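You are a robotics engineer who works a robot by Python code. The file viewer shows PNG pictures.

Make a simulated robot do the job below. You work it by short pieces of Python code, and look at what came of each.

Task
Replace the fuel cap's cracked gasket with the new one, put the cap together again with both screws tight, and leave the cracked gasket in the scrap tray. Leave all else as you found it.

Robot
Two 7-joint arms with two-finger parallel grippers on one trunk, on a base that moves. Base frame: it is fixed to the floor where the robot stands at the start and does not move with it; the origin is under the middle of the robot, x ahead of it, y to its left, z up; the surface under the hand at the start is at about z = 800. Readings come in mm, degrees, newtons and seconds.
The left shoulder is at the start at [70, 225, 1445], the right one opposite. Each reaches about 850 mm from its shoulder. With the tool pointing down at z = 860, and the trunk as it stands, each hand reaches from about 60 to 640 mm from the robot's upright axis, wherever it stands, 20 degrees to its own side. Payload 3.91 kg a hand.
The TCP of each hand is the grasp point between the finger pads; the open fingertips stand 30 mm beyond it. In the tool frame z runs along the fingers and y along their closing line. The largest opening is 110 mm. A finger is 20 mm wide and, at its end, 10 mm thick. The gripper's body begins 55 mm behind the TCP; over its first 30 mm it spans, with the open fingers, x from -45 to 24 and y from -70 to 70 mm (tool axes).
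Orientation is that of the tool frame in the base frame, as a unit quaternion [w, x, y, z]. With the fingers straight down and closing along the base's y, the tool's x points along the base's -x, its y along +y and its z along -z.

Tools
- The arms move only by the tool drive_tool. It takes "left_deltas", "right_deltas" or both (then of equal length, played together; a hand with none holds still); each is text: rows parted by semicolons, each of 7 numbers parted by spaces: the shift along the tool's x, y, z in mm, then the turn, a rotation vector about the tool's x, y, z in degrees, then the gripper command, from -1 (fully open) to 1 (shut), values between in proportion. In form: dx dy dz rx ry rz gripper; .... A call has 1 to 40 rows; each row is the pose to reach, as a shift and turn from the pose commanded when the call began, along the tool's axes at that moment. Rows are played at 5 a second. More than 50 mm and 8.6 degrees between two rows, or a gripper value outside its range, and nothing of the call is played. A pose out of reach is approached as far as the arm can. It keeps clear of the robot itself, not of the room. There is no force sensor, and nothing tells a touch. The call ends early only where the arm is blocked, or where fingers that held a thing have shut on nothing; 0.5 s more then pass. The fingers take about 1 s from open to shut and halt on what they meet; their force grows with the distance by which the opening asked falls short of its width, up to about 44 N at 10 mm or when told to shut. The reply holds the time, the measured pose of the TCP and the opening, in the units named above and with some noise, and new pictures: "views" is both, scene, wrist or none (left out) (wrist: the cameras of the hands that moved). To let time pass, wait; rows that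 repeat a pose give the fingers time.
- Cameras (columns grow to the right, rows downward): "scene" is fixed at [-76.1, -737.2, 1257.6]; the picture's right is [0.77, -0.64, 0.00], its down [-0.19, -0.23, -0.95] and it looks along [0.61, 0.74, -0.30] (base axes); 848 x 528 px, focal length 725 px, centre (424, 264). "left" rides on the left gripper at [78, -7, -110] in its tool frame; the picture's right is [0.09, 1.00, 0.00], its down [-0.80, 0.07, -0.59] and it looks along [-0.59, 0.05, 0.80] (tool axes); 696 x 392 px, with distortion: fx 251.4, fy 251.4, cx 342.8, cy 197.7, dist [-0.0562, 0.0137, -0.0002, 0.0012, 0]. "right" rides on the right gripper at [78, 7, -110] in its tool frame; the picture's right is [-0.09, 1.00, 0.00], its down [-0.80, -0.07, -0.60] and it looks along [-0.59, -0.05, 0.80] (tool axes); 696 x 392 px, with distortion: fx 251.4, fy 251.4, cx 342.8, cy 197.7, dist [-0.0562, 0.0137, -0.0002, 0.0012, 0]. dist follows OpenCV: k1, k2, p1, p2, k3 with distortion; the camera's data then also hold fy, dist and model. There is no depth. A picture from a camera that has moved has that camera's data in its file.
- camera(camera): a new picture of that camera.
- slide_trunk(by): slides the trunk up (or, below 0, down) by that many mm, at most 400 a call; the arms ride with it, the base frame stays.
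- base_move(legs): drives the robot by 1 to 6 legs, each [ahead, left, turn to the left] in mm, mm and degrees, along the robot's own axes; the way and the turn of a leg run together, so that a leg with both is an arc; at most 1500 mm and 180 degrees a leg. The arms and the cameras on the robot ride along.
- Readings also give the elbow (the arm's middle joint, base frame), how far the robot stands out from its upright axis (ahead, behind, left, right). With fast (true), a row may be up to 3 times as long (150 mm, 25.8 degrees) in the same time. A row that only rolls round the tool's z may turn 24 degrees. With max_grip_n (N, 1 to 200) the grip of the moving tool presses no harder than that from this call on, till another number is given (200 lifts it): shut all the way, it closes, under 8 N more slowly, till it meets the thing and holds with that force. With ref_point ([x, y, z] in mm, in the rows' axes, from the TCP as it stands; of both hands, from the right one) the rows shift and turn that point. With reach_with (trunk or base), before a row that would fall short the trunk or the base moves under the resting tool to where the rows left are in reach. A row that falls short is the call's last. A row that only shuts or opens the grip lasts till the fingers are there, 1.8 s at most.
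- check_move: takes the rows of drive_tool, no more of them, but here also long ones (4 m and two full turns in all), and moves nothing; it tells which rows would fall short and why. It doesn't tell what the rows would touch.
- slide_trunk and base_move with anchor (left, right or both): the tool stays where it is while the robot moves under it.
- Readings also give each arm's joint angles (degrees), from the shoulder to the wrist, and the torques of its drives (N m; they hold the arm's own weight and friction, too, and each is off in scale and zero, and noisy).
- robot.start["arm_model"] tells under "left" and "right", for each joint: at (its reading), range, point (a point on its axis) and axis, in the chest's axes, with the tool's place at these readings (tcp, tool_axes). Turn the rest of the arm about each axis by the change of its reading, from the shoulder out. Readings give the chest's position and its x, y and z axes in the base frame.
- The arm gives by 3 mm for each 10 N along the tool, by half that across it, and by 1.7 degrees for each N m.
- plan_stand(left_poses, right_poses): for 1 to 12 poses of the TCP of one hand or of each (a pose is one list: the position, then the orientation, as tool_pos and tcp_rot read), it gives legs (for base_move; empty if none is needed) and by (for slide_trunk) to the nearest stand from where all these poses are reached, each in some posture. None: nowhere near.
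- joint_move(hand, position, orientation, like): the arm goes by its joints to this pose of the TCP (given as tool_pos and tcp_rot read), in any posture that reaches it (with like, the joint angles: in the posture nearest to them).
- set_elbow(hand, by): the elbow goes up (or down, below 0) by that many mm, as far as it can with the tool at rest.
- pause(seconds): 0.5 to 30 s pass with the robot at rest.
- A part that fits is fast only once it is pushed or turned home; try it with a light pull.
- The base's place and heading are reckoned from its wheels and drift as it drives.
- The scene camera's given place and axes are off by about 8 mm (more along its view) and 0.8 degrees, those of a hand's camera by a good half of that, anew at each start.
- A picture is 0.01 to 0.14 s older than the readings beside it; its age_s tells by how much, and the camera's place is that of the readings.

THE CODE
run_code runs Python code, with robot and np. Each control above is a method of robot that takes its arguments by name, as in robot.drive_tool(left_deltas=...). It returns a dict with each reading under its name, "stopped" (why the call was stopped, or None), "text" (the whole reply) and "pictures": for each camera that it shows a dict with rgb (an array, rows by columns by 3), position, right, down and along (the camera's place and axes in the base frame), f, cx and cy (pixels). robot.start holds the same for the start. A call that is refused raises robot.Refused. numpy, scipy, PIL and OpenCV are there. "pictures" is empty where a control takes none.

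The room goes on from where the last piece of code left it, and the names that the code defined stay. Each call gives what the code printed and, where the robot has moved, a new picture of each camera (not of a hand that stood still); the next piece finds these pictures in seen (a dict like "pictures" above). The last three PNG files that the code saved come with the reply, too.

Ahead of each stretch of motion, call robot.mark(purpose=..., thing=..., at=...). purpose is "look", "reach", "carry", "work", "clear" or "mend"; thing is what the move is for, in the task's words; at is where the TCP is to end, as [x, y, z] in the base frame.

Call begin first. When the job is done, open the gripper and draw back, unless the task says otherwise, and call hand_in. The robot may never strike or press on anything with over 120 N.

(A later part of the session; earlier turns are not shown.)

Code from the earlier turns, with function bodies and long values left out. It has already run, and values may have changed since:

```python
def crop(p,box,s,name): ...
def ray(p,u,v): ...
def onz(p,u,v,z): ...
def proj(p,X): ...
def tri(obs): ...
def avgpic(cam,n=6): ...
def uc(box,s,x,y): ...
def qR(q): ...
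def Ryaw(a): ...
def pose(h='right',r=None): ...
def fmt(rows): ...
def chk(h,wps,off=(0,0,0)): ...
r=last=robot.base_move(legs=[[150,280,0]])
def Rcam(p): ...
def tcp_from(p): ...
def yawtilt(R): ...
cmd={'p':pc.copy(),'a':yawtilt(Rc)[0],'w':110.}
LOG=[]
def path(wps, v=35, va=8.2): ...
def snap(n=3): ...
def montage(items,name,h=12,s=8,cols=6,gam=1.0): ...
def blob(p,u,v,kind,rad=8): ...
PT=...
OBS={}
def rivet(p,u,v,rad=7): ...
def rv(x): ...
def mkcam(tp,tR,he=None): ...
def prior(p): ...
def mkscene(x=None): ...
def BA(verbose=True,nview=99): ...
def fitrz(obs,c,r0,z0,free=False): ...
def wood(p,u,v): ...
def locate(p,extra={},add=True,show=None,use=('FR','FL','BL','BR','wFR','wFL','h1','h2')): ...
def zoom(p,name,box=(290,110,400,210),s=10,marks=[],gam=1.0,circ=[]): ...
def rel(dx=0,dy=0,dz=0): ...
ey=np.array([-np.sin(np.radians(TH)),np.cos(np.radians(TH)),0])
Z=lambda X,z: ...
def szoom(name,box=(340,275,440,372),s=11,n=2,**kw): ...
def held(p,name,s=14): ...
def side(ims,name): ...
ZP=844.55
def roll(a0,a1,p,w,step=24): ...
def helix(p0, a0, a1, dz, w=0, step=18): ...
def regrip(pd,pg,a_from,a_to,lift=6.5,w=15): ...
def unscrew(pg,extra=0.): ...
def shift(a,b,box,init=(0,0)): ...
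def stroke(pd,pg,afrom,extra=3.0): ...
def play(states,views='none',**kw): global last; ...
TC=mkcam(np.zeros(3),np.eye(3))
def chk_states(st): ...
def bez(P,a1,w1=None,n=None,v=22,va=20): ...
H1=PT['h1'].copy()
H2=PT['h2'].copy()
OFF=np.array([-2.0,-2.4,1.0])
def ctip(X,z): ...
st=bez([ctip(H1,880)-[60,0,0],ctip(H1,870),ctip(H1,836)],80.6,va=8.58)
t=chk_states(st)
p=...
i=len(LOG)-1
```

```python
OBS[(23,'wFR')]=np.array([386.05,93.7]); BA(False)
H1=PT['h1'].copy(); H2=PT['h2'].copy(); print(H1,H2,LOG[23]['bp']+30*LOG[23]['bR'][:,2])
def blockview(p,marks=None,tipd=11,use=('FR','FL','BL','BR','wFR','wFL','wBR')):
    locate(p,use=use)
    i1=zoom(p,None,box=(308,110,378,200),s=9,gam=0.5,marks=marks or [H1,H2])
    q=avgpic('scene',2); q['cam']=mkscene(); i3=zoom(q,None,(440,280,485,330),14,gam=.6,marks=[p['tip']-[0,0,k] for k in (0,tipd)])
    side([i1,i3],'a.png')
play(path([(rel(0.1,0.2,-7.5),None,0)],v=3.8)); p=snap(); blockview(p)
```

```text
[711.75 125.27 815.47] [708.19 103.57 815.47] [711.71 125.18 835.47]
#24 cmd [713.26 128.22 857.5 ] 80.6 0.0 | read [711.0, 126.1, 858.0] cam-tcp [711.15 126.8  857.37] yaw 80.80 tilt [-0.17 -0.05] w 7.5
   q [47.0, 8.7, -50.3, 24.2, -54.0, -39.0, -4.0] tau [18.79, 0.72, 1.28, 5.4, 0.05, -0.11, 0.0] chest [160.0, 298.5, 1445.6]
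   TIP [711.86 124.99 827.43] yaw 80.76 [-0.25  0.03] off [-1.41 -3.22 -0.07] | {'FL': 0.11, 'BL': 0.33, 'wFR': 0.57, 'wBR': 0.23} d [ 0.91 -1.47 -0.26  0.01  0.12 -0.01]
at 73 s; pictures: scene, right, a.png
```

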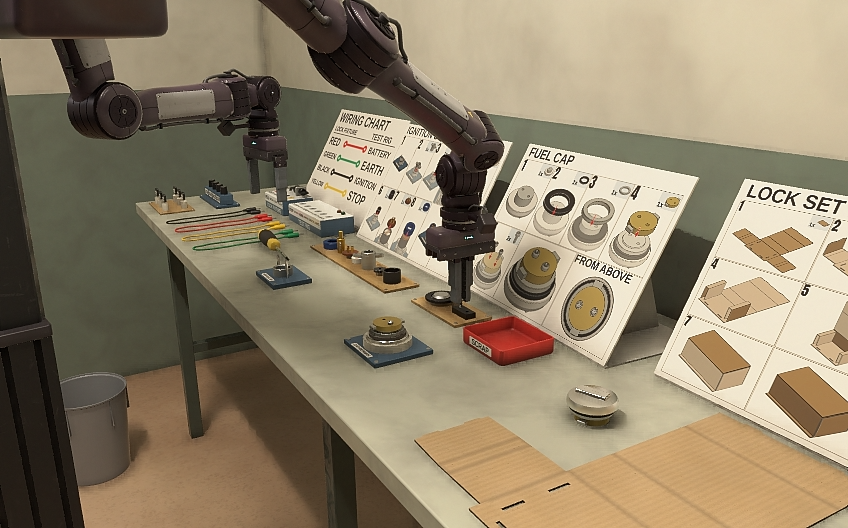

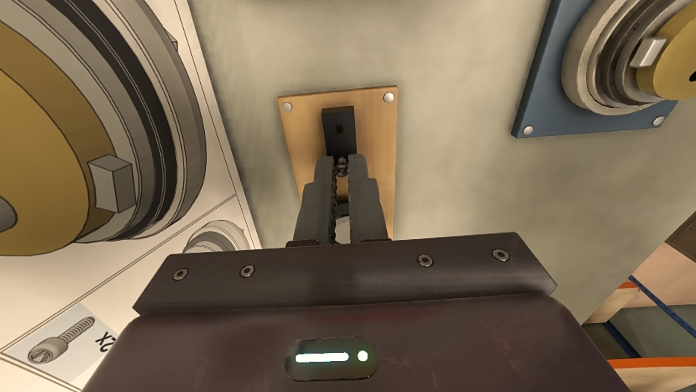

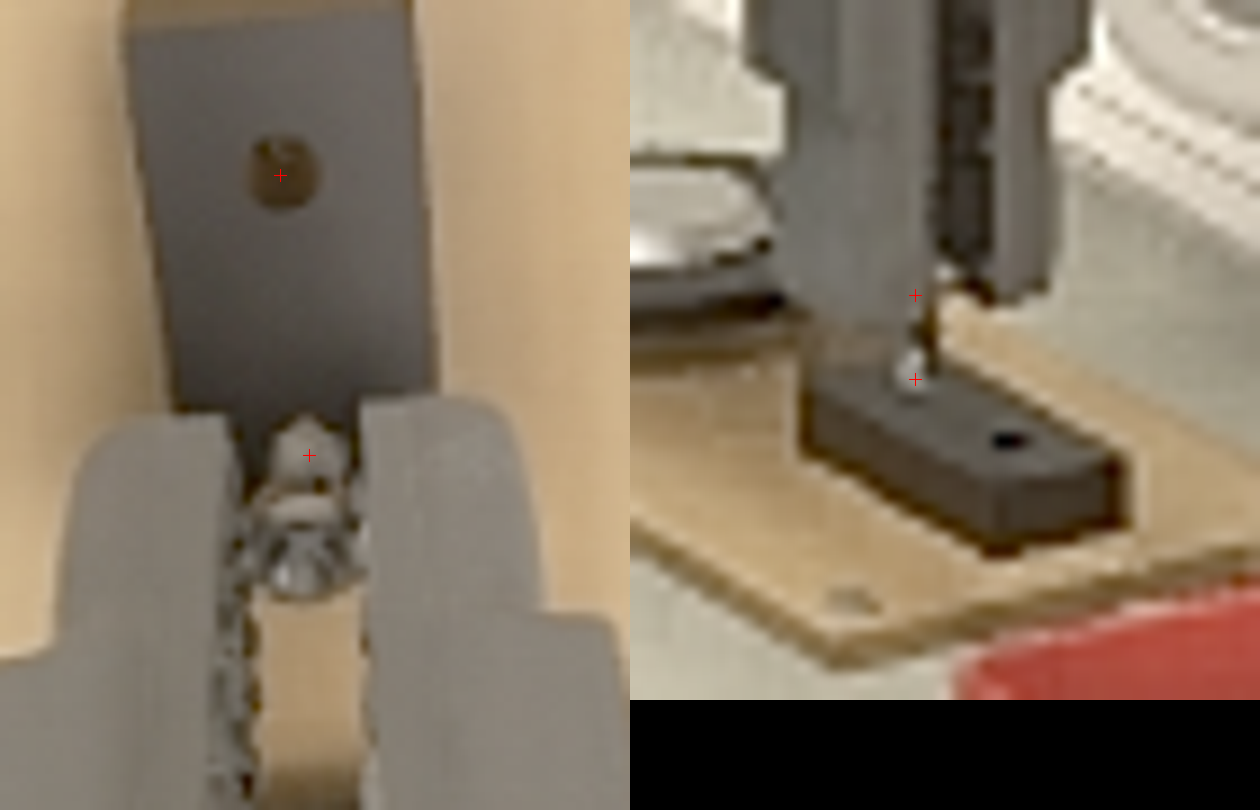

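```python
play([(rel(0,0.55,-0.4),80.6,0)]+[(rel(0,0.55,-0.4-2.2*i),80.6,0) for i in (1,2,3)]); p=snap(); blockview(p)
```

```text
#25 cmd [713.26 128.77 850.5 ] 80.6 0 | read [711.2, 126.7, 850.4] cam-tcp [711.25 127.61 850.38] yaw 80.63 tilt [-0.19 -0.12] w 7.5
   q [47.4, 7.2, -50.2, 20.9, -52.1, -38.3, -6.1] tau [19.41, 0.59, 1.11, 5.34, 0.05, -0.1, -0.05] chest [159.9, 298.5, 1445.6]
   TIP [711.54 126.66 820.52] yaw 80.75 [-0.27 -0.05] off [-1.73 -2.11  0.02] | {'FL': 0.04, 'BL': 0.16, 'wFR': 0.53, 'wBR': 0.08} d [ 0.46 -0.47  0.13  0.01  0.1   0.06]
at 74 s; pictures: scene, right, a.png
```

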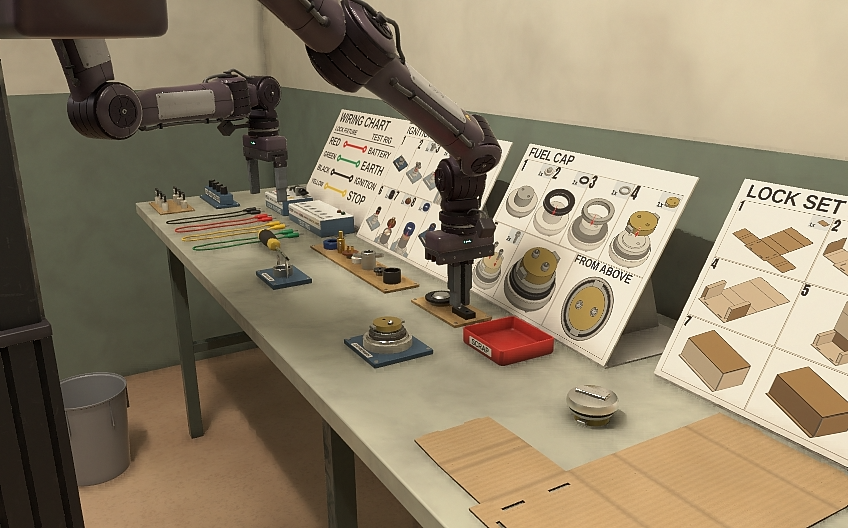

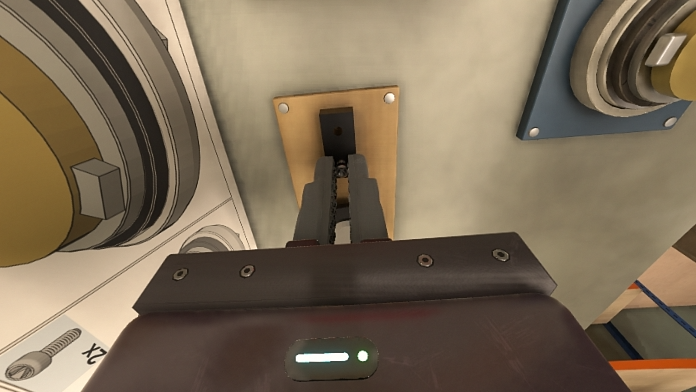

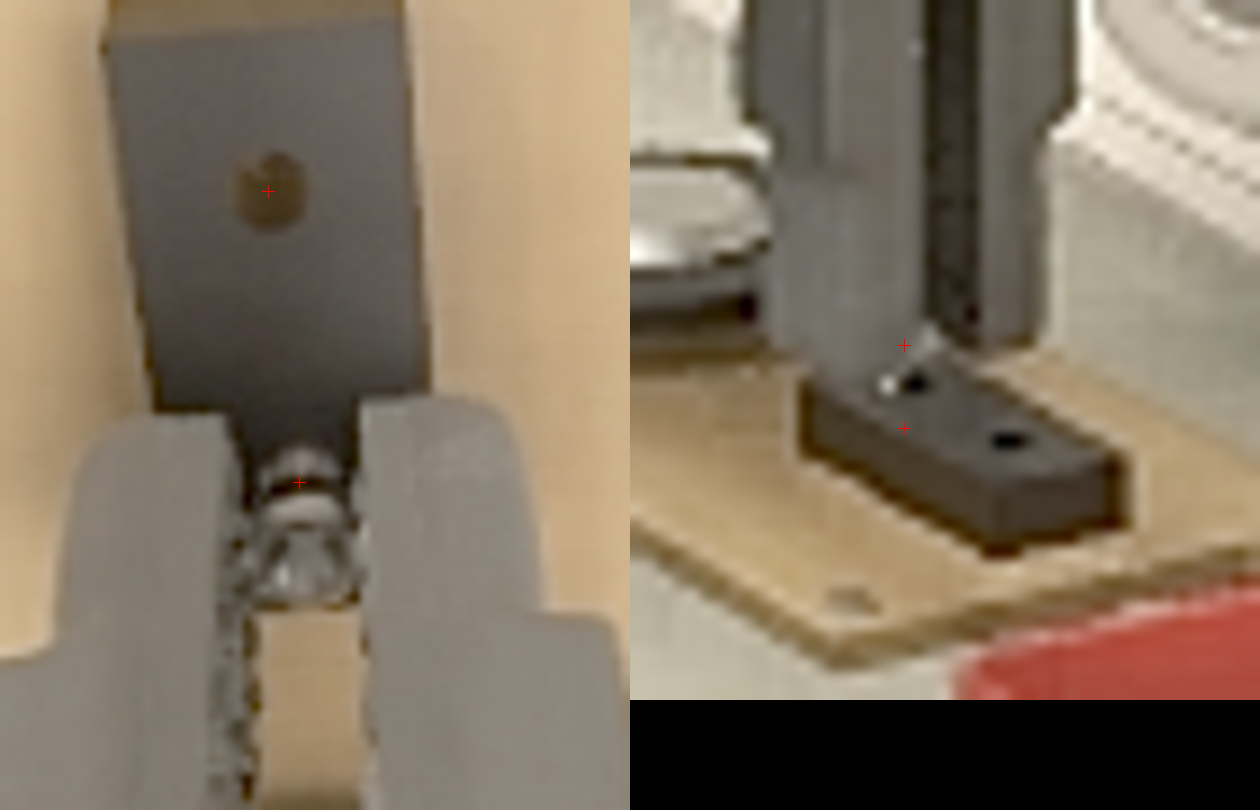

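```python
pd=rel(0,-0.8,-2.8)
play([(rel(0,-0.6,-1.4),80.6,0),(pd,80.6,0)]); p=snap(); blockview(p)
```

```text
#26 cmd [713.26 127.97 847.7 ] 80.6 0 | read [711.6, 126.2, 848.2] cam-tcp [711.31 127.39 846.56] yaw 80.75 tilt [-0.23 -0.05] w 7.5
   q [47.7, 6.4, -50.0, 19.1, -51.1, -37.8, -7.5] tau [19.77, 0.52, 1.14, 5.22, 0.07, -0.12, 0.01] chest [159.9, 298.5, 1445.6]
   TIP [711.36 126.28 817.24] yaw 80.78 [-0.26  0.04] off [-1.91 -1.69 -0.46] | {'FL': 0.05, 'BL': 0.13, 'wFR': 0.57, 'wBR': 0.19} d [ 0.04 -0.53 -0.14  0.02  0.11  0.02]
at 75 s; pictures: scene, right, a.png
```

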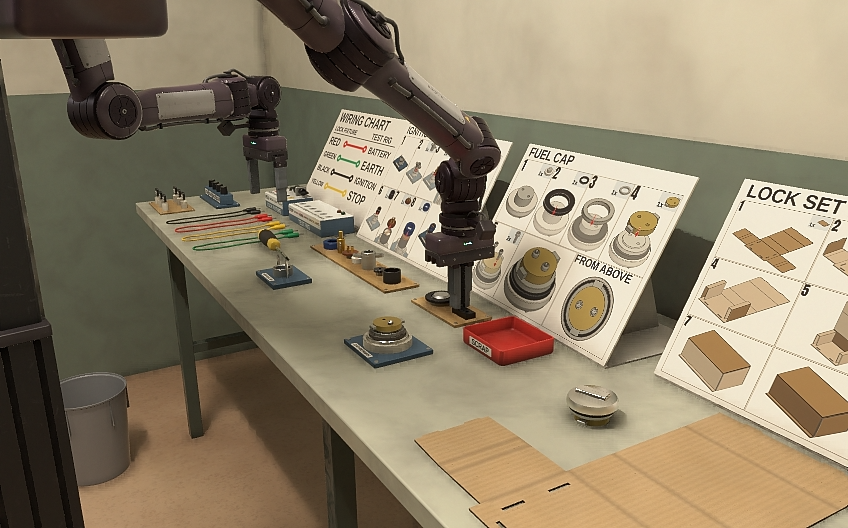

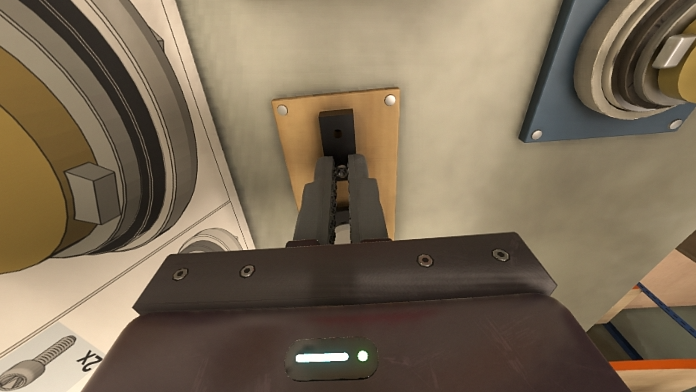

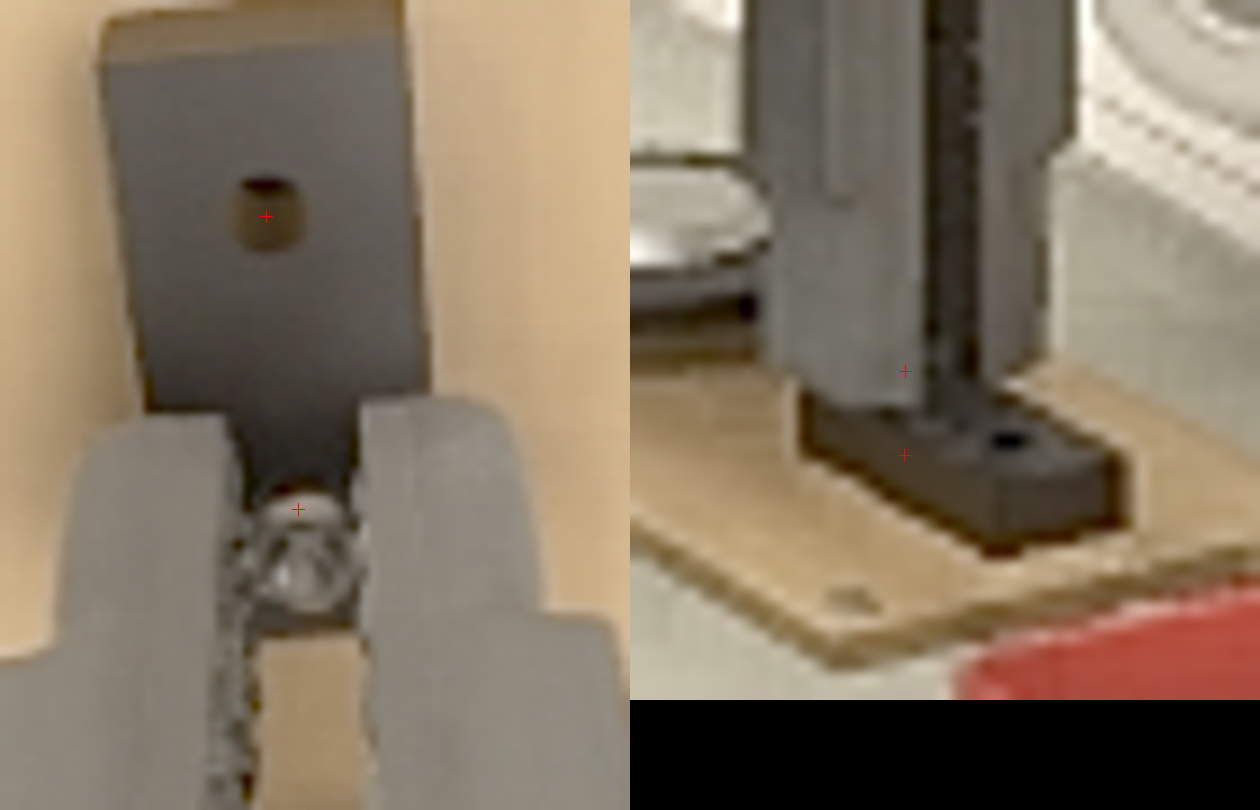

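```python
robot.mark(purpose="clear",thing="first screw in the parking block",at=[711,126,866])
play([(cmd['p'],80.6,16),(rel(0,0,8),80.6,16),(rel(-2,0,19),80.6,16)]); p=snap(); blockview(p)
```

```text
#27 cmd [711.26 127.97 866.7 ] 80.6 16 | read [709.1, 126.8, 867.5] cam-tcp [709.32 127.2  869.26] yaw 80.77 tilt [-0.21 -0.2 ] w 15.4
   q [45.9, 11.0, -50.3, 30.0, -57.0, -40.6, 0.0] tau [19.61, 0.22, 2.18, 5.23, 0.1, -0.02, -0.14] chest [159.5, 298.0, 1445.6]
   TIP [708.47 125.38 837.55] yaw 80.75 [-0.23 -0.1 ] off [-2.8  -2.59  0.85] | {'FL': 0.01, 'BL': 0.06, 'wFR': 0.32, 'wBR': 0.53} d [-0.62 -1.57 -0.83 -0.01  0.04 -0.01]
at 76 s; pictures: scene, right, a.png
```

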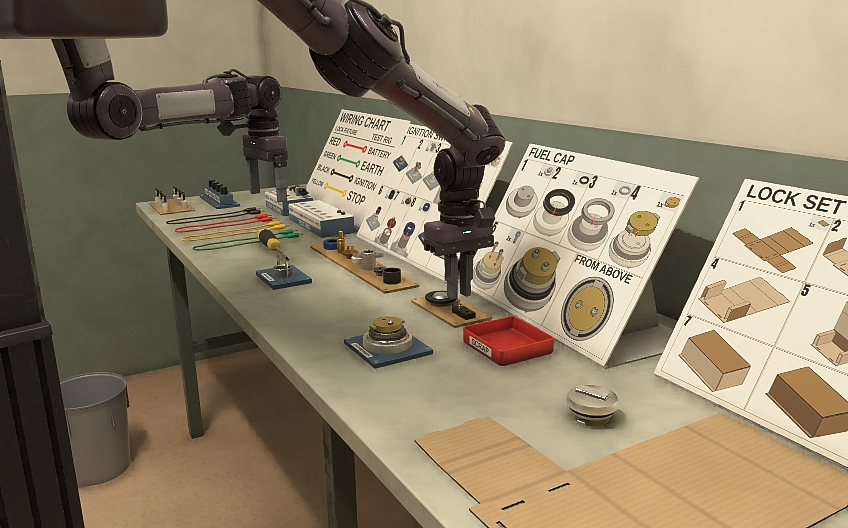

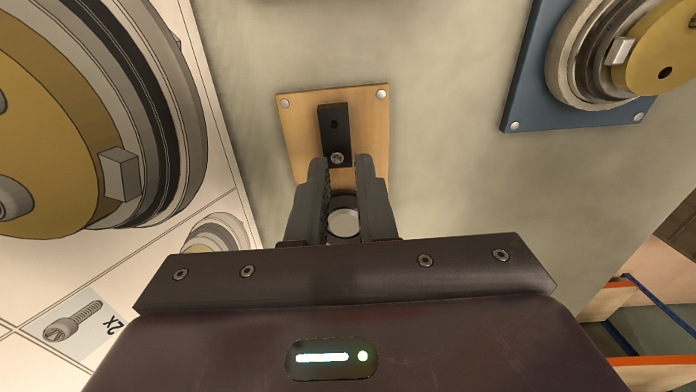

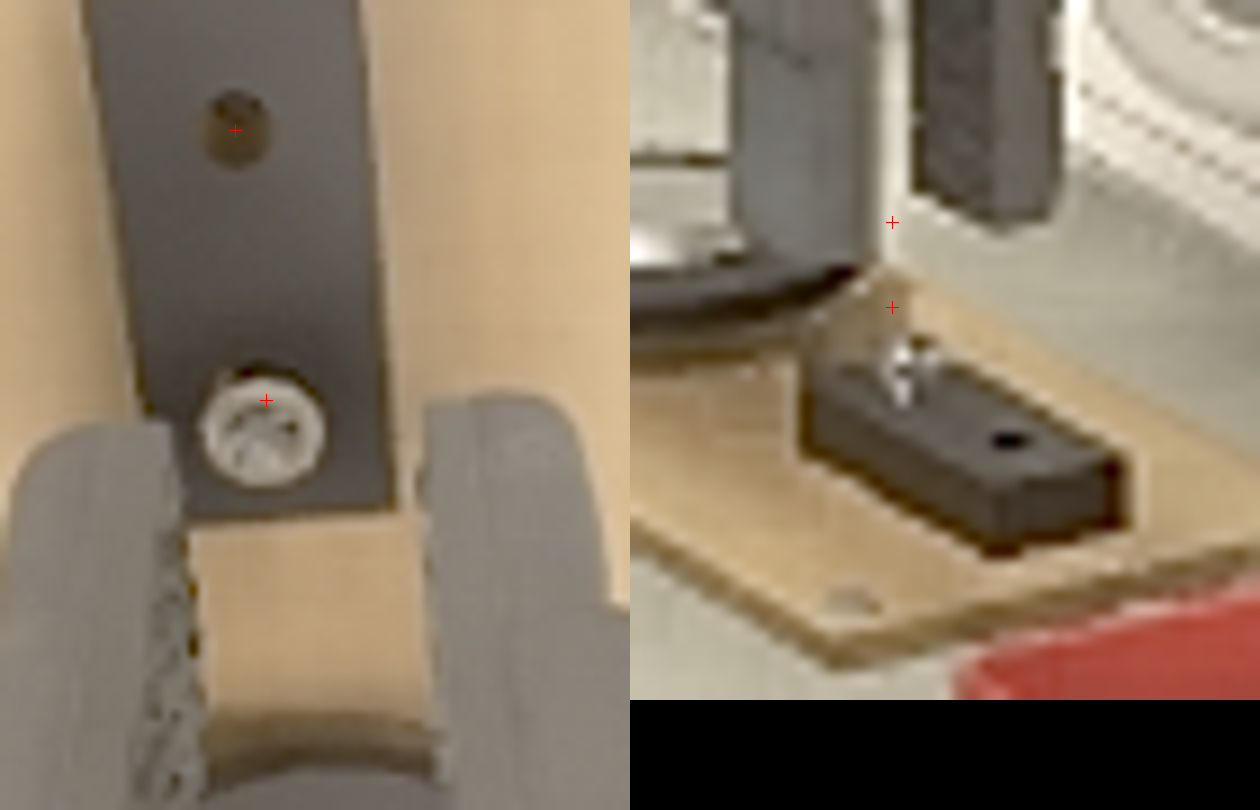

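```python
C0=np.mean([PT[k] for k in ('FR','FL','BL','BR')],0)*[1,1,0]; A1=C0+11*ey; A2=C0-11*ey; ZP=844.4; print(C0,A1,A2)
robot.mark(purpose="reach",thing="second screw of the fuel cap",at=[533,86,875])
st=bez([ctip(H1,880)-[20,0,0],ctip(A2,895),ctip(A2,853)],-109.4,va=8.58)
t=chk_states(st); print(t)
def capview(p,box=(290,100,400,210),s=9,gam=1,**kw):
    locate(p); return zoom(p,'a.png',box=box,s=s,gam=gam,marks=[Z(A1,ZP),Z(A2,ZP+1.95)],circ=[(Z(C0,ZP),22)])
if 'every' in t:
    play(st); p=snap(); capview(p)
```

```text
[534.54  96.86   0.  ] [536.33 107.72   0.  ] [532.75  86.01   0.  ]
every row is in reach
#28 cmd [534.75  88.41 882.  ] -109.4 16 | read [531.4, 86.1, 884.8] cam-tcp [530.73  86.5  885.12] yaw -109.65 tilt [-0.2  -0.09] w 15.4
   q [-10.2, 5.9, 0.1, 92.2, -36.4, -80.2, 146.6] tau [6.64, 2.16, -0.8, 8.73, 0.04, -0.08, -0.08] chest [158.4, 298.6, 1444.9]
   TIP [531.2   86.42 854.07] yaw -109.53 [-0.29 -0.09] off [-3.55 -1.99  2.07] | {'FL': 0.08, 'BL': 0.09, 'BR': 0.06, 'wFR': 0.07} d [ 0.29  0.16 -0.9   0.01  0.02  0.03]
at 81 s; pictures: scene, right, a.png
```

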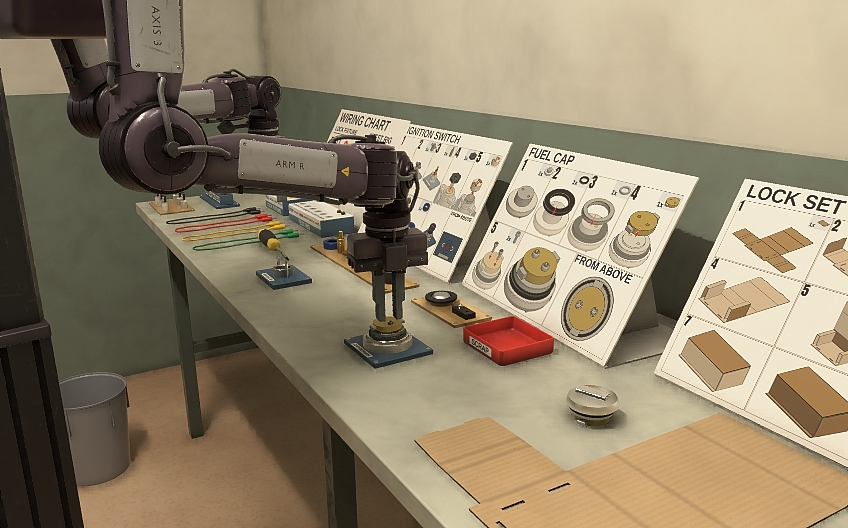

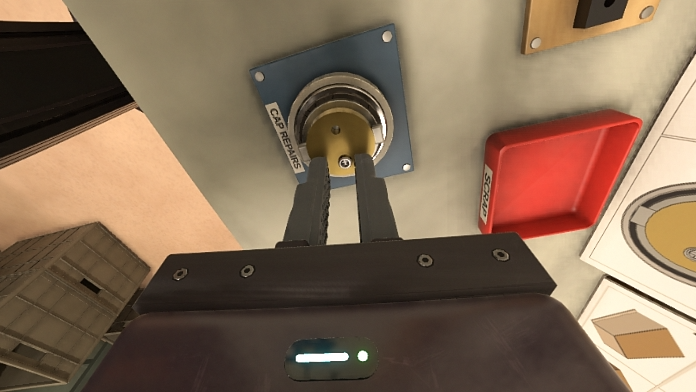

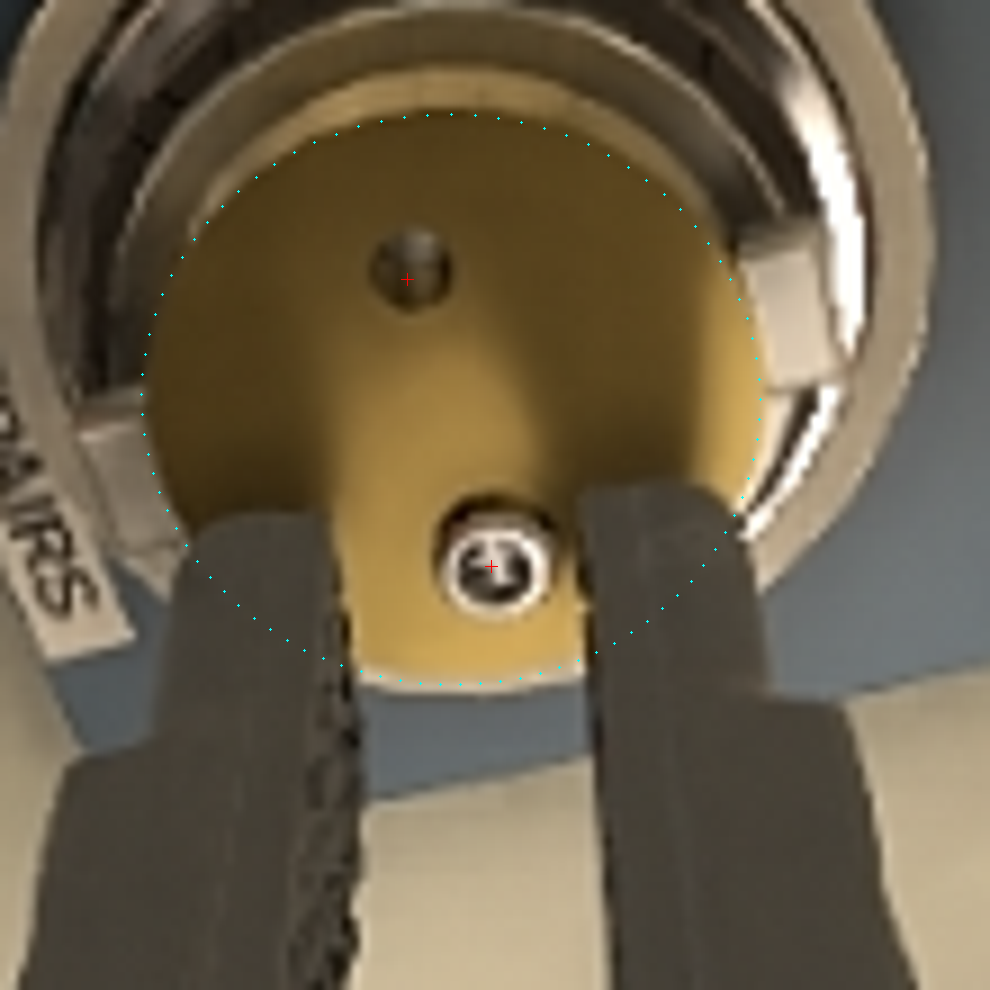

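```python
s2=onz(p['cam'],*uc((290,100),9,496,558),ZP+1.95); print(s2)
pg=np.array([535.3,88.8,874.0])
play([(np.array([535.3,88.8,879]),-109.4,16),(pg+[0,0,2],-109.4,16),(pg,-109.4,16),(pg,-109.4,0)]); p=snap(); capview(p)
```

```text
[533.33  86.51 846.35]
#29 cmd [535.3  88.8 874. ] -109.4 0 | read [532.7, 86.3, 876.7] cam-tcp [532.53  85.88 876.24] yaw -109.35 tilt [-0.4  -0.01] w 7.3
   q [-9.6, 6.7, -0.9, 90.3, -35.5, -78.9, 146.4] tau [6.4, 2.38, -0.36, 7.0, 0.23, 0.1, -0.12] chest [157.9, 298.9, 1445.0]
   TIP [532.56  86.42 846.61] yaw -109.31 [-0.47 -0.06] off [-2.74 -2.38  2.61] | {'FL': 0.07, 'BL': 0.03, 'BR': 0.06, 'wFR': 0.01} d [ 0.2   0.36  0.15  0.02 -0.03 -0.02]
at 83 s; pictures: scene, right, a.png
```

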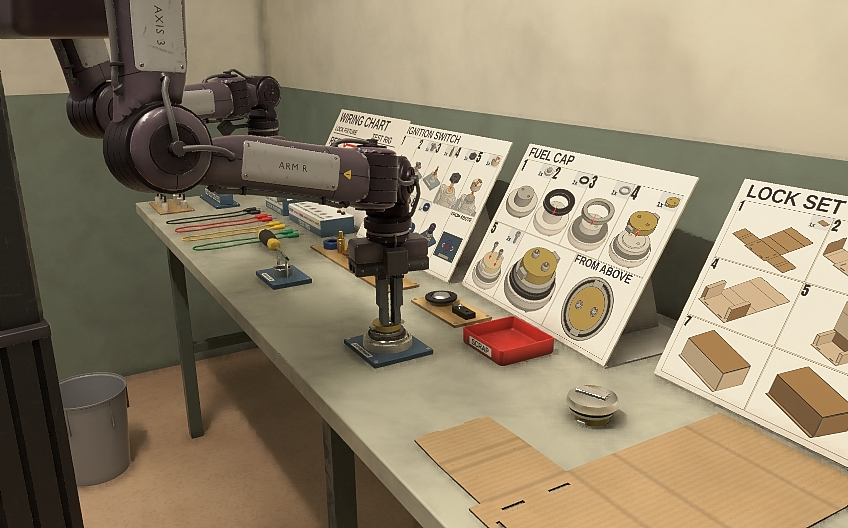

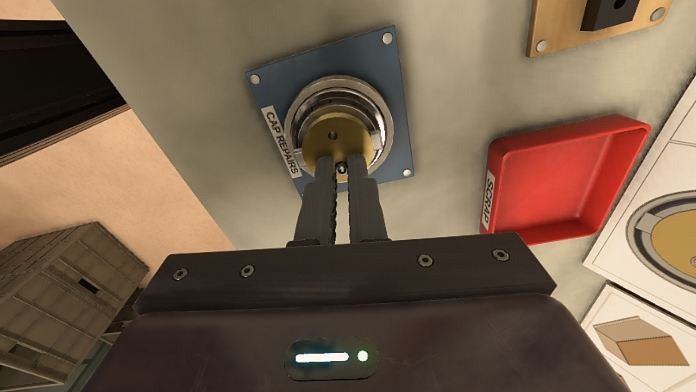

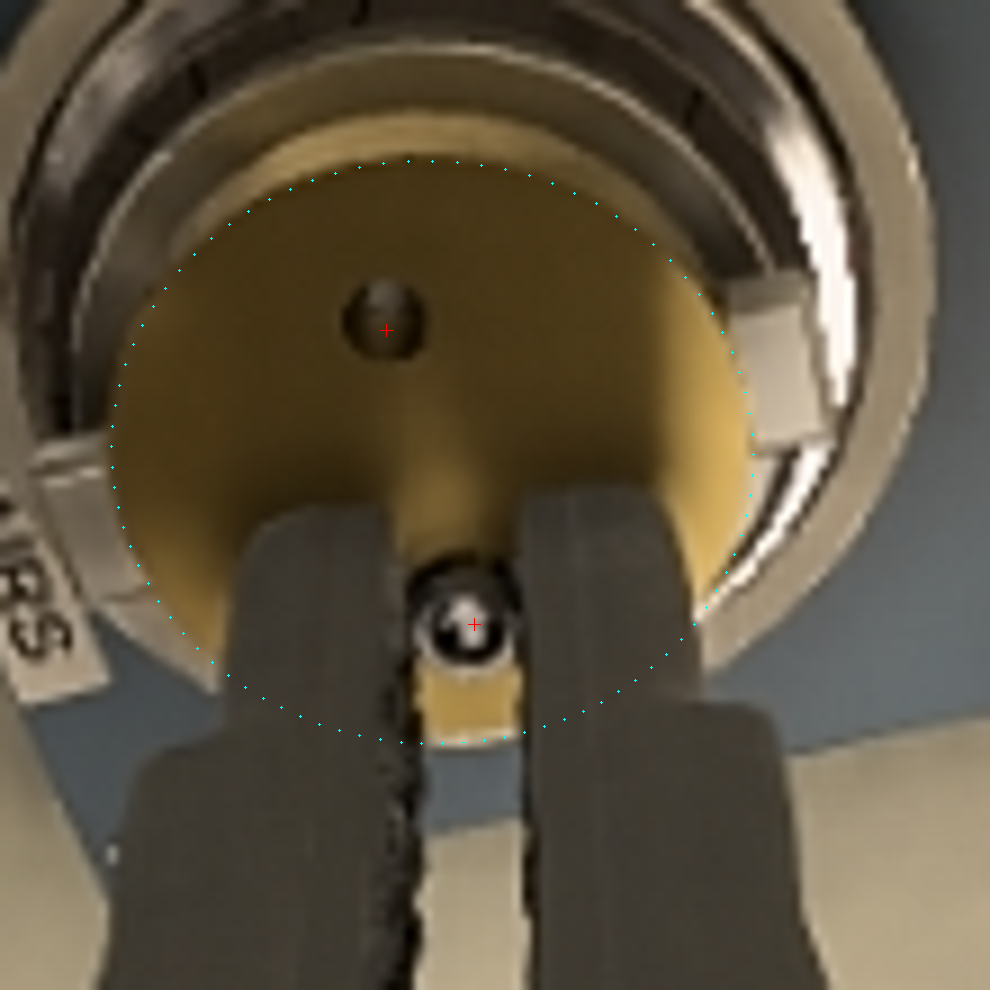

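```python
robot.mark(purpose="work",thing="second screw of the fuel cap",at=[533,86,880])
def turn(pg,a0,a1,dz,extra=0.,dy=0.5,n=20,w=0):
    return play([(pg+[0,dy*i/n,dz*i/n+extra*max(0,i-(n-3))/3],a0+(a1-a0)*i/n,w) for i in range(1,n+1)])
turn(pg,-109.4,260.6,1.8); p=snap(2); capview(p)
```

```text
#30 cmd [535.3  89.3 875.8] 260.6 0 | read [531.9, 84.9, 877.3] cam-tcp [534.18  84.76 877.05] yaw -99.09 tilt [0.06 0.1 ] w 7.3
   q [46.6, 45.0, -90.4, 88.0, -54.8, -27.9, -136.8] tau [11.74, 4.92, 3.38, 3.69, -0.12, -0.09, -0.08] chest [158.6, 298.9, 1443.8]
   TIP [533.2   86.09 847.16] yaw -99.02 [-0.03  0.2 ] off [-2.1  -3.21  1.36] | {'FR': 0.25, 'FL': 0.32, 'BL': 0.02, 'wFR': 0.06, 'h2': 0.07} d [ 0.18  1.16 -0.02  0.02  0.03 -0.01]
at 88 s; pictures: scene, right, a.png
```

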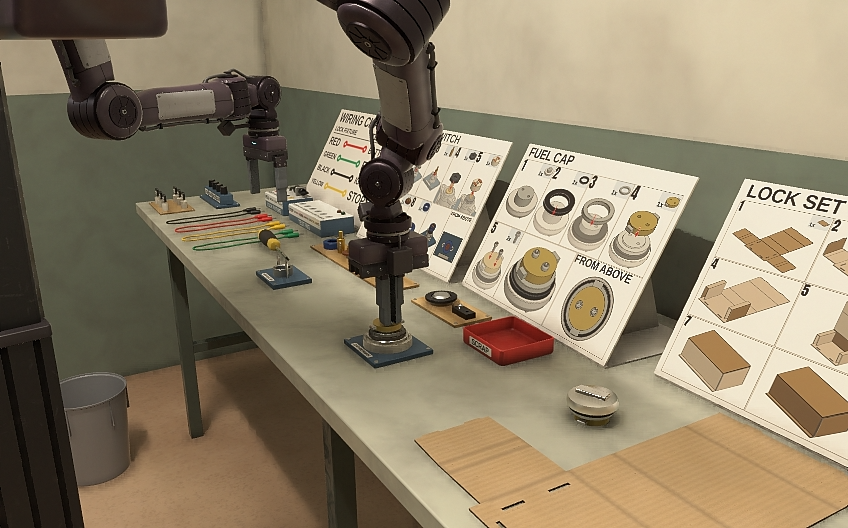

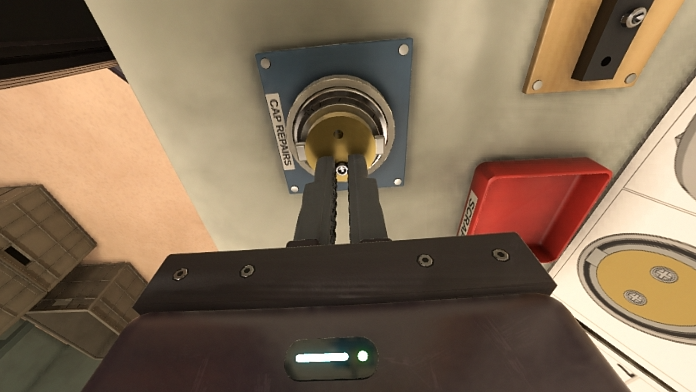

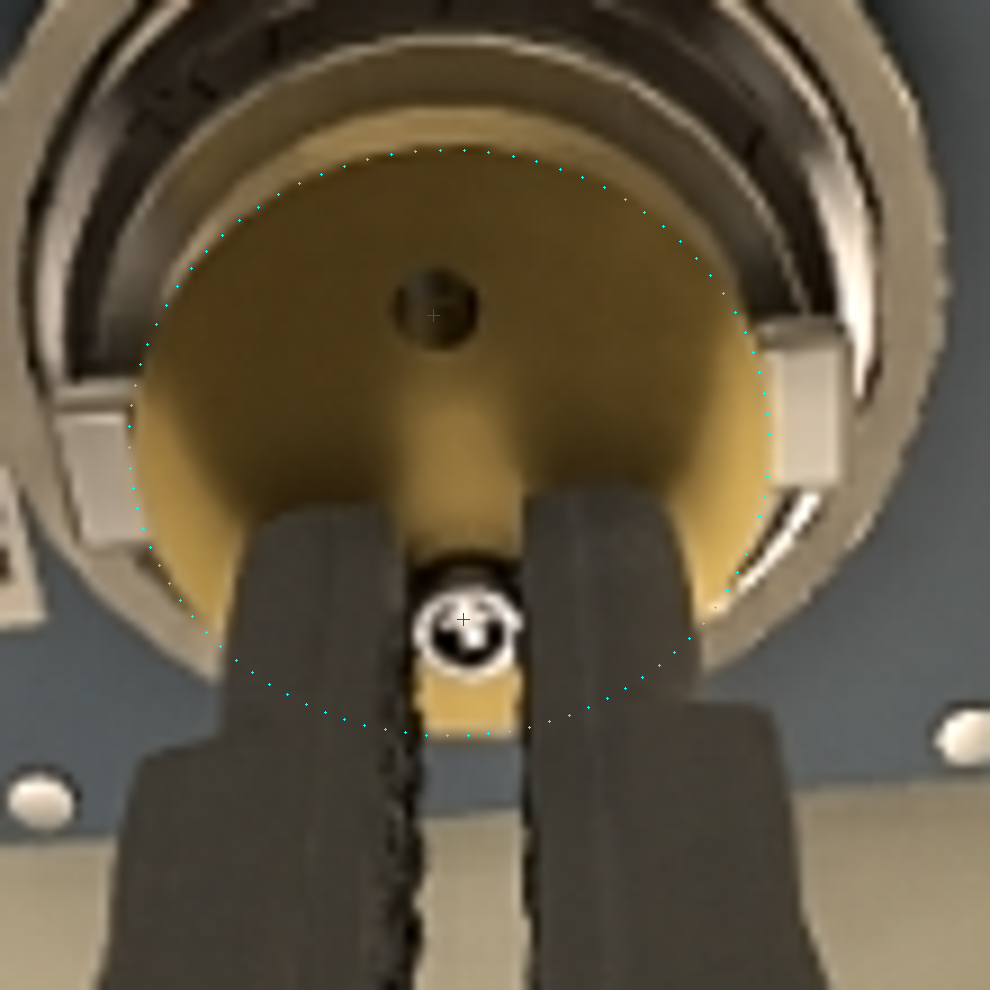

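```python
def windback(pg,a0,a1,w=16,up=0.):
    p0=cmd['p'].copy(); n=int(np.ceil(abs(a1-a0)/23.5)); st=[(p0,a0,w)]
    for i in range(1,n+1):
        t=i/n; zz=np.interp(i,[0,3,n-3,n],[p0[2],max(p0[2],pg[2])+up,max(p0[2],pg[2])+up,pg[2]])
        st.append((Z(p0+(pg-p0)*t,zz),a0+(a1-a0)*t,w))
    return play(st+[(pg,a1,0)])
for z in (874.6,875.0,875.5):
    pg=np.array([535.3,88.8,z])
    windback(pg,260.6,-109.4,up=0.3); a=snap(1); locate(a)
    assert last['right_width']>6.5
    turn(pg,-109.4,260.6,1.2); p=snap(1); capview(p)
```

```text
#31 cmd [535.3  88.8 874.6] -109.4 0 | read [533.6, 86.9, 875.7] cam-tcp [533.08  86.02 875.02] yaw -109.36 tilt [ 0.05 -0.2 ] w 7.6
   q [-9.2, 8.1, -1.9, 90.0, -37.6, -77.8, 149.7] tau [8.44, 1.28, 0.29, 9.48, -0.05, 0.05, -0.1] chest [156.5, 299.1, 1445.3]
   TIP [533.29  86.13 845.06] yaw -109.33 [-0.05 -0.24] off [-2.01 -2.67  0.46] | {'FL': 0.08, 'BL': 0.11, 'BR': 0.04, 'wFR': 0.04} d [-0.02 -0.21 -0.3  -0.03  0.02 -0.01]
#32 cmd [535.3  89.3 875.8] 260.6 0 | read [532.5, 85.6, 876.3] cam-tcp [533.44  86.87 875.39] yaw -99.13 tilt [-0.14  0.05] w 7.6
   q [46.3, 44.6, -90.0, 87.6, -55.0, -28.1, -136.7] tau [14.29, 3.55, 5.32, 4.1, 0.12, -0.01, -0.12] chest [158.7, 298.3, 1445.2]
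   TIP [533.28  86.4  845.87] yaw -99.14 [-0.16  0.07] off [-2.02 -2.9   0.07] | {'FR': 0.17, 'FL': 0.1, 'BL': 0.07, 'wFR': 0.08, 'h2': 0.01} d [ 0.39  0.13  0.03  0.   -0.03 -0.03]
#33 cmd [535.3  88.8 875. ] -109.4 0 | read [533.0, 85.6, 876.4] cam-tcp [534.47  87.   876.44] yaw -109.42 tilt [-0.33 -0.12] w 7.6
   q [-9.4, 7.1, -1.3, 90.3, -36.2, -78.7, 147.6] tau [6.96, 1.95, -0.84, 9.49, 0.02, 0.09, -0.02] chest [158.4, 298.4, 1444.4]
   TIP [533.77  86.43 846.04] yaw -109.45 [-0.34 -0.23] off [-1.53 -2.37  1.04] | {'FL': 0.02, 'BL': 0.09, 'BR': 0.1, 'wFR': 0.08} d [ 0.21  0.25 -0.38  0.01  0.02 -0.  ]
#34 cmd [535.3  89.3 876.2] 260.6 0 | read [533.9, 87.1, 877.2] cam-tcp [534.54  86.59 877.24] yaw -99.42 tilt [-0.31 -0.25] w 7.6
   q [46.5, 44.4, -90.0, 87.5, -55.4, -28.1, -136.2] tau [14.85, 3.46, 5.85, 4.28, 0.25, -0.04, -0.06] chest [160.3, 297.1, 1444.7]
   TIP [533.5   86.71 846.93] yaw -99.43 [-0.32 -0.24] off [-1.8  -2.59  0.73] | {'FR': 0.2, 'FL': 0.15, 'BL': 0.1, 'wFR': 0.31, 'h2': 0.13} d [-0.55 -0.01 -0.3   0.    0.04 -0.02]
#35 cmd [535.3  88.8 875.5] -109.4 0 | read [531.9, 85.4, 877.5] cam-tcp [533.29  86.66 877.13] yaw -109.09 tilt [-0.07 -0.15] w 7.8
   q [-9.6, 7.2, -1.2, 90.6, -36.7, -78.6, 147.8] tau [6.69, 1.51, -0.12, 9.29, -0.06, -0.07, -0.06] chest [157.1, 299.0, 1444.6]
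   TIP [533.16  85.98 847.24] yaw -109.14 [-0.09 -0.14] off [-2.14 -2.82  1.74] | {'FL': 0.05, 'BL': 0.09, 'BR': 0.17, 'wFR': 0.1} d [ 0.61  0.02 -0.07 -0.03  0.01 -0.03]
#36 cmd [535.3  89.3 876.7] 260.6 0 | read [533.1, 87.2, 878.6] cam-tcp [534.17  86.48 878.03] yaw -99.27 tilt [ 0.03 -0.03] w 7.8
   q [46.3, 44.9, -89.7, 87.9, -55.4, -28.3, -136.6] tau [12.82, 4.21, 4.61, 3.32, 0.11, -0.12, -0.08] chest [158.2, 297.2, 1444.1]
   TIP [533.3   85.84 848.06] yaw -99.21 [-0.11 -0.11] off [-2.   -3.46  1.36] | {'FR': 0.17, 'FL': 0.03, 'BL': 0.16, 'wFR': 0.02, 'h2': 0.06} d [-0.28 -0.94 -0.25 -0.06  0.08  0.02]
at 116 s; pictures: scene, a.png
```

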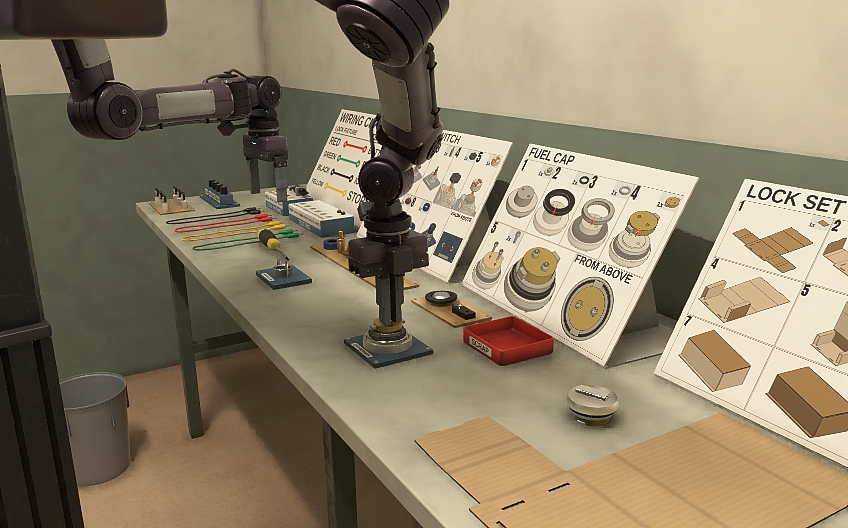

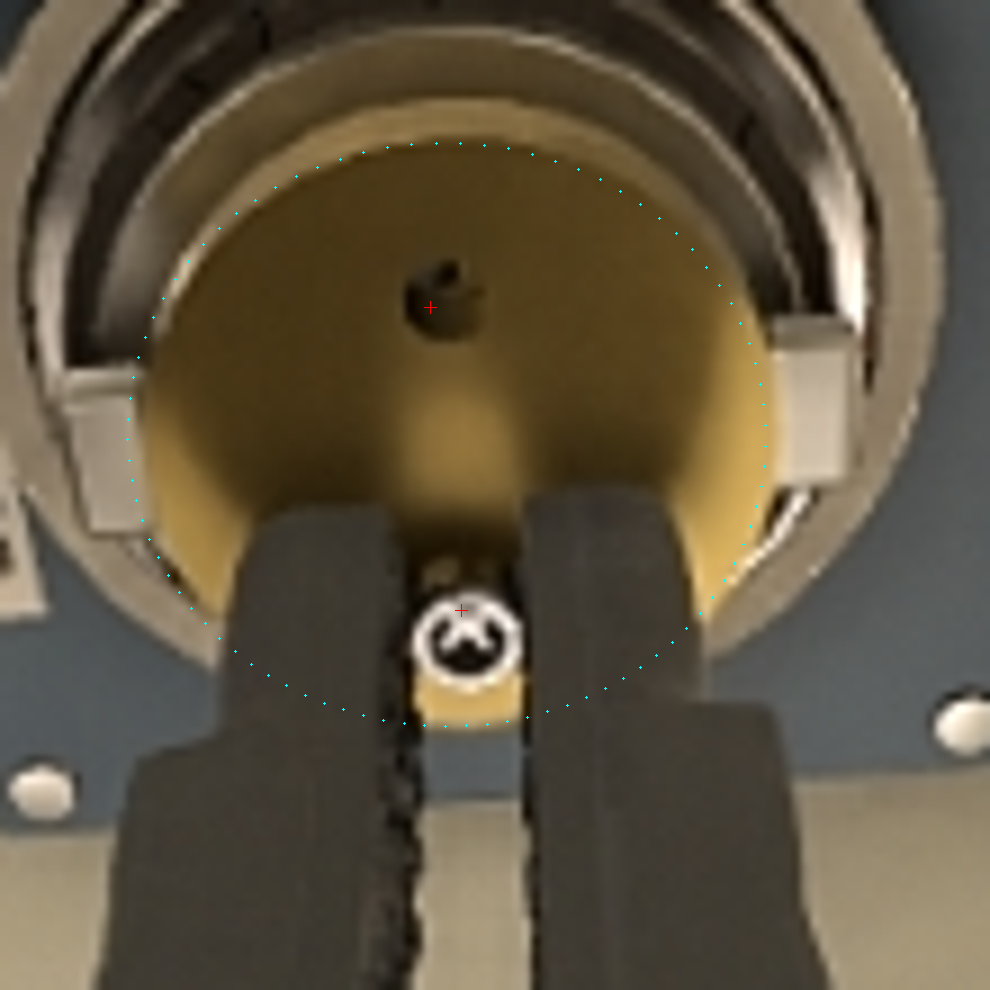

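```python
pg=np.array([535.3,89.0,876.2])
windback(pg,260.6,-109.4); a=snap(1); locate(a)
assert last['right_width']>6.5
turn(pg,-109.4,260.6,1.2,extra=1.5); play([(rel(0,0,2),260.6,0)]); p=snap(2); i1=capview(p,s=7)
q=avgpic('scene',2); q['cam']=mkscene(); i3=zoom(q,None,(355,285,420,365),9,circ=[(Z(C0,ZP),22)]); side([i1,i3],'a.png')
```

```text
#37 cmd [535.3  89.  876.2] -109.4 0 | read [532.1, 87.1, 877.5] cam-tcp [533.72  87.24 877.75] yaw -109.60 tilt [ 0.12 -0.26] w 7.5
   q [-9.4, 7.7, -1.6, 90.5, -37.8, -78.3, 149.8] tau [6.8, 1.79, 0.24, 8.95, -0.01, -0.11, -0.11] chest [156.5, 298.8, 1444.0]
   TIP [533.28  86.78 847.47] yaw -109.60 [ 0.07 -0.29] off [-2.02 -2.22  1.27] | {'FL': 0.07, 'BL': 0.07, 'BR': 0.08, 'wFR': 0.07} d [ 0.33 -0.24 -0.15 -0.03  0.01  0.01]
#38 cmd [535.3  89.5 880.9] 260.6 0 | read [534.0, 86.3, 881.8] cam-tcp [535.29  85.73 881.67] yaw -99.26 tilt [-0.02 -0.05] w 7.4
   q [46.4, 45.0, -89.2, 88.4, -56.1, -28.4, -136.1] tau [12.53, 4.8, 4.81, 4.4, -0.08, -0.12, -0.03] chest [159.5, 296.7, 1445.4]
   TIP [534.73  85.95 852.18] yaw -99.30 [-0.06 -0.07] off [-0.57 -3.55  1.28] | {'FR': 0.24, 'FL': 0.12, 'BL': 0.07, 'wFR': 0.09} d [ 0.12 -0.02  0.45 -0.01  0.   -0.04]
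at 126 s; pictures: scene, right, a.png
```

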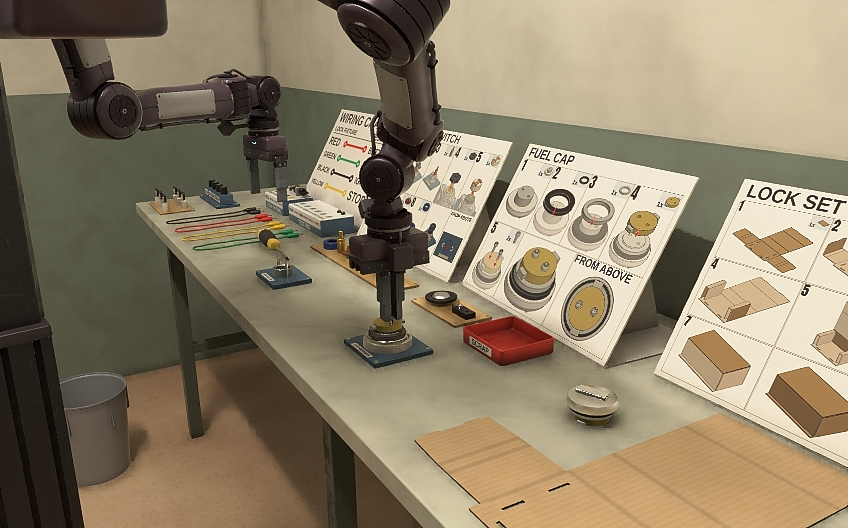

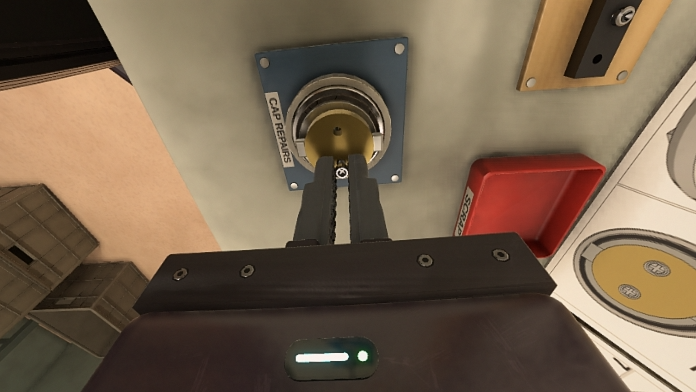

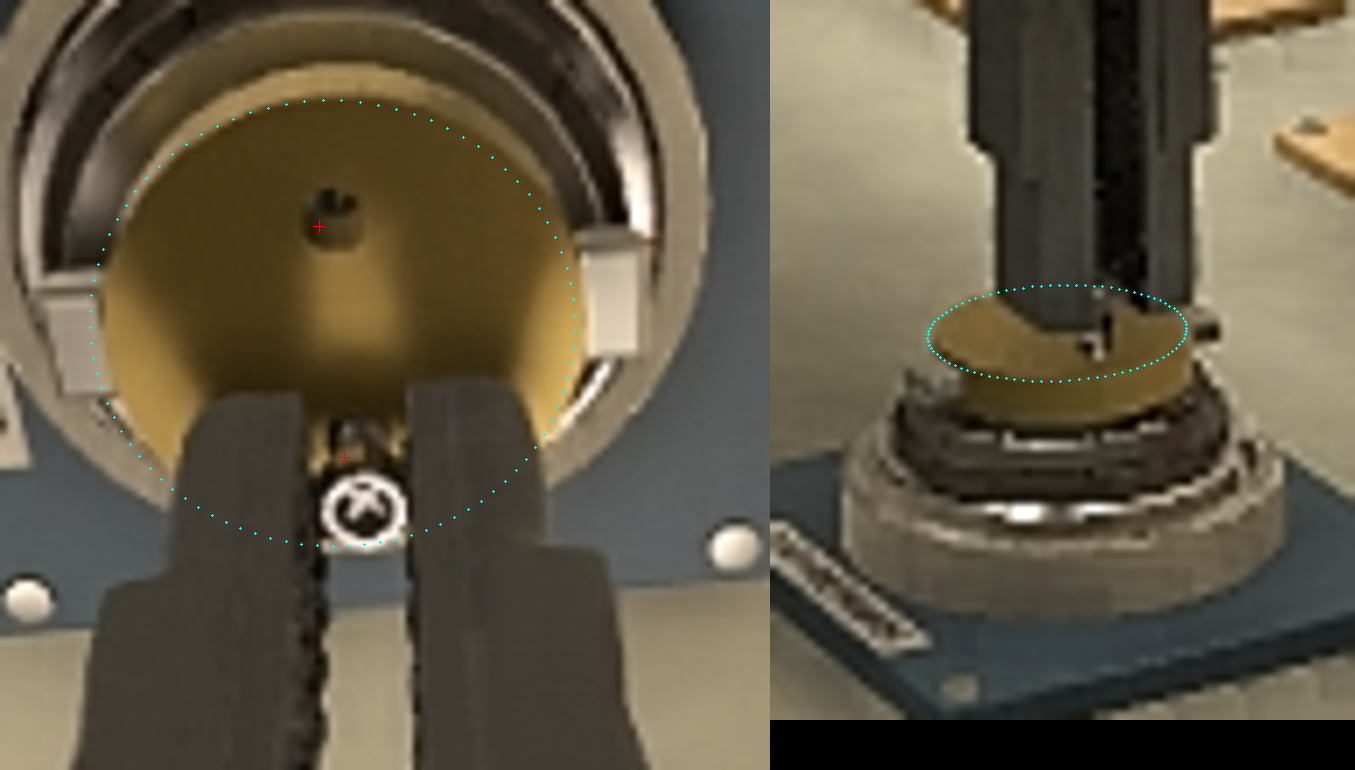

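```python
robot.mark(purpose="carry",thing="second screw to the parking block",at=[708,104,847])
play(path([(rel(-0.2,0.2,6),None,0,3),(rel(-0.2,0.2,20),None,0,7)])); p=snap(); locate(p)
i1=zoom(p,None,box=(290,90,390,200),s=7,circ=[(Z(C0,ZP),22)])
q=avgpic('scene',3); q['cam']=mkscene(); i3=zoom(q,None,(365,285,415,345),13,circ=[(Z(C0,ZP),22)],marks=[p['tip']-[0,0,k] for k in (0,5,10,15)])
side([i1,i3],'a.png'); zoom(p,'b.png',box=(323,142,363,182),s=20)
```

```text
#39 cmd [535.1  89.7 900.9] 260.6 0.0 | read [532.5, 86.6, 902.3] cam-tcp [533.6   86.64 902.37] yaw -99.44 tilt [-0.21 -0.07] w 7.4
   q [47.7, 46.6, -88.2, 92.2, -59.4, -28.8, -133.5] tau [13.18, 5.12, 5.08, 4.19, -0.05, -0.07, -0.08] chest [159.3, 296.7, 1445.4]
   TIP [533.4   86.97 872.2 ] yaw -99.29 [-0.19 -0.1 ] off [-1.7  -2.73  1.3 ] | {'FR': 0.18, 'FL': 0.1, 'BL': 0.1, 'wFR': 0.08, 'h2': 0.07} d [ 0.45  0.4  -0.14  0.01 -0.    0.05]
at 128 s; pictures: scene, right, a.png, b.png
```

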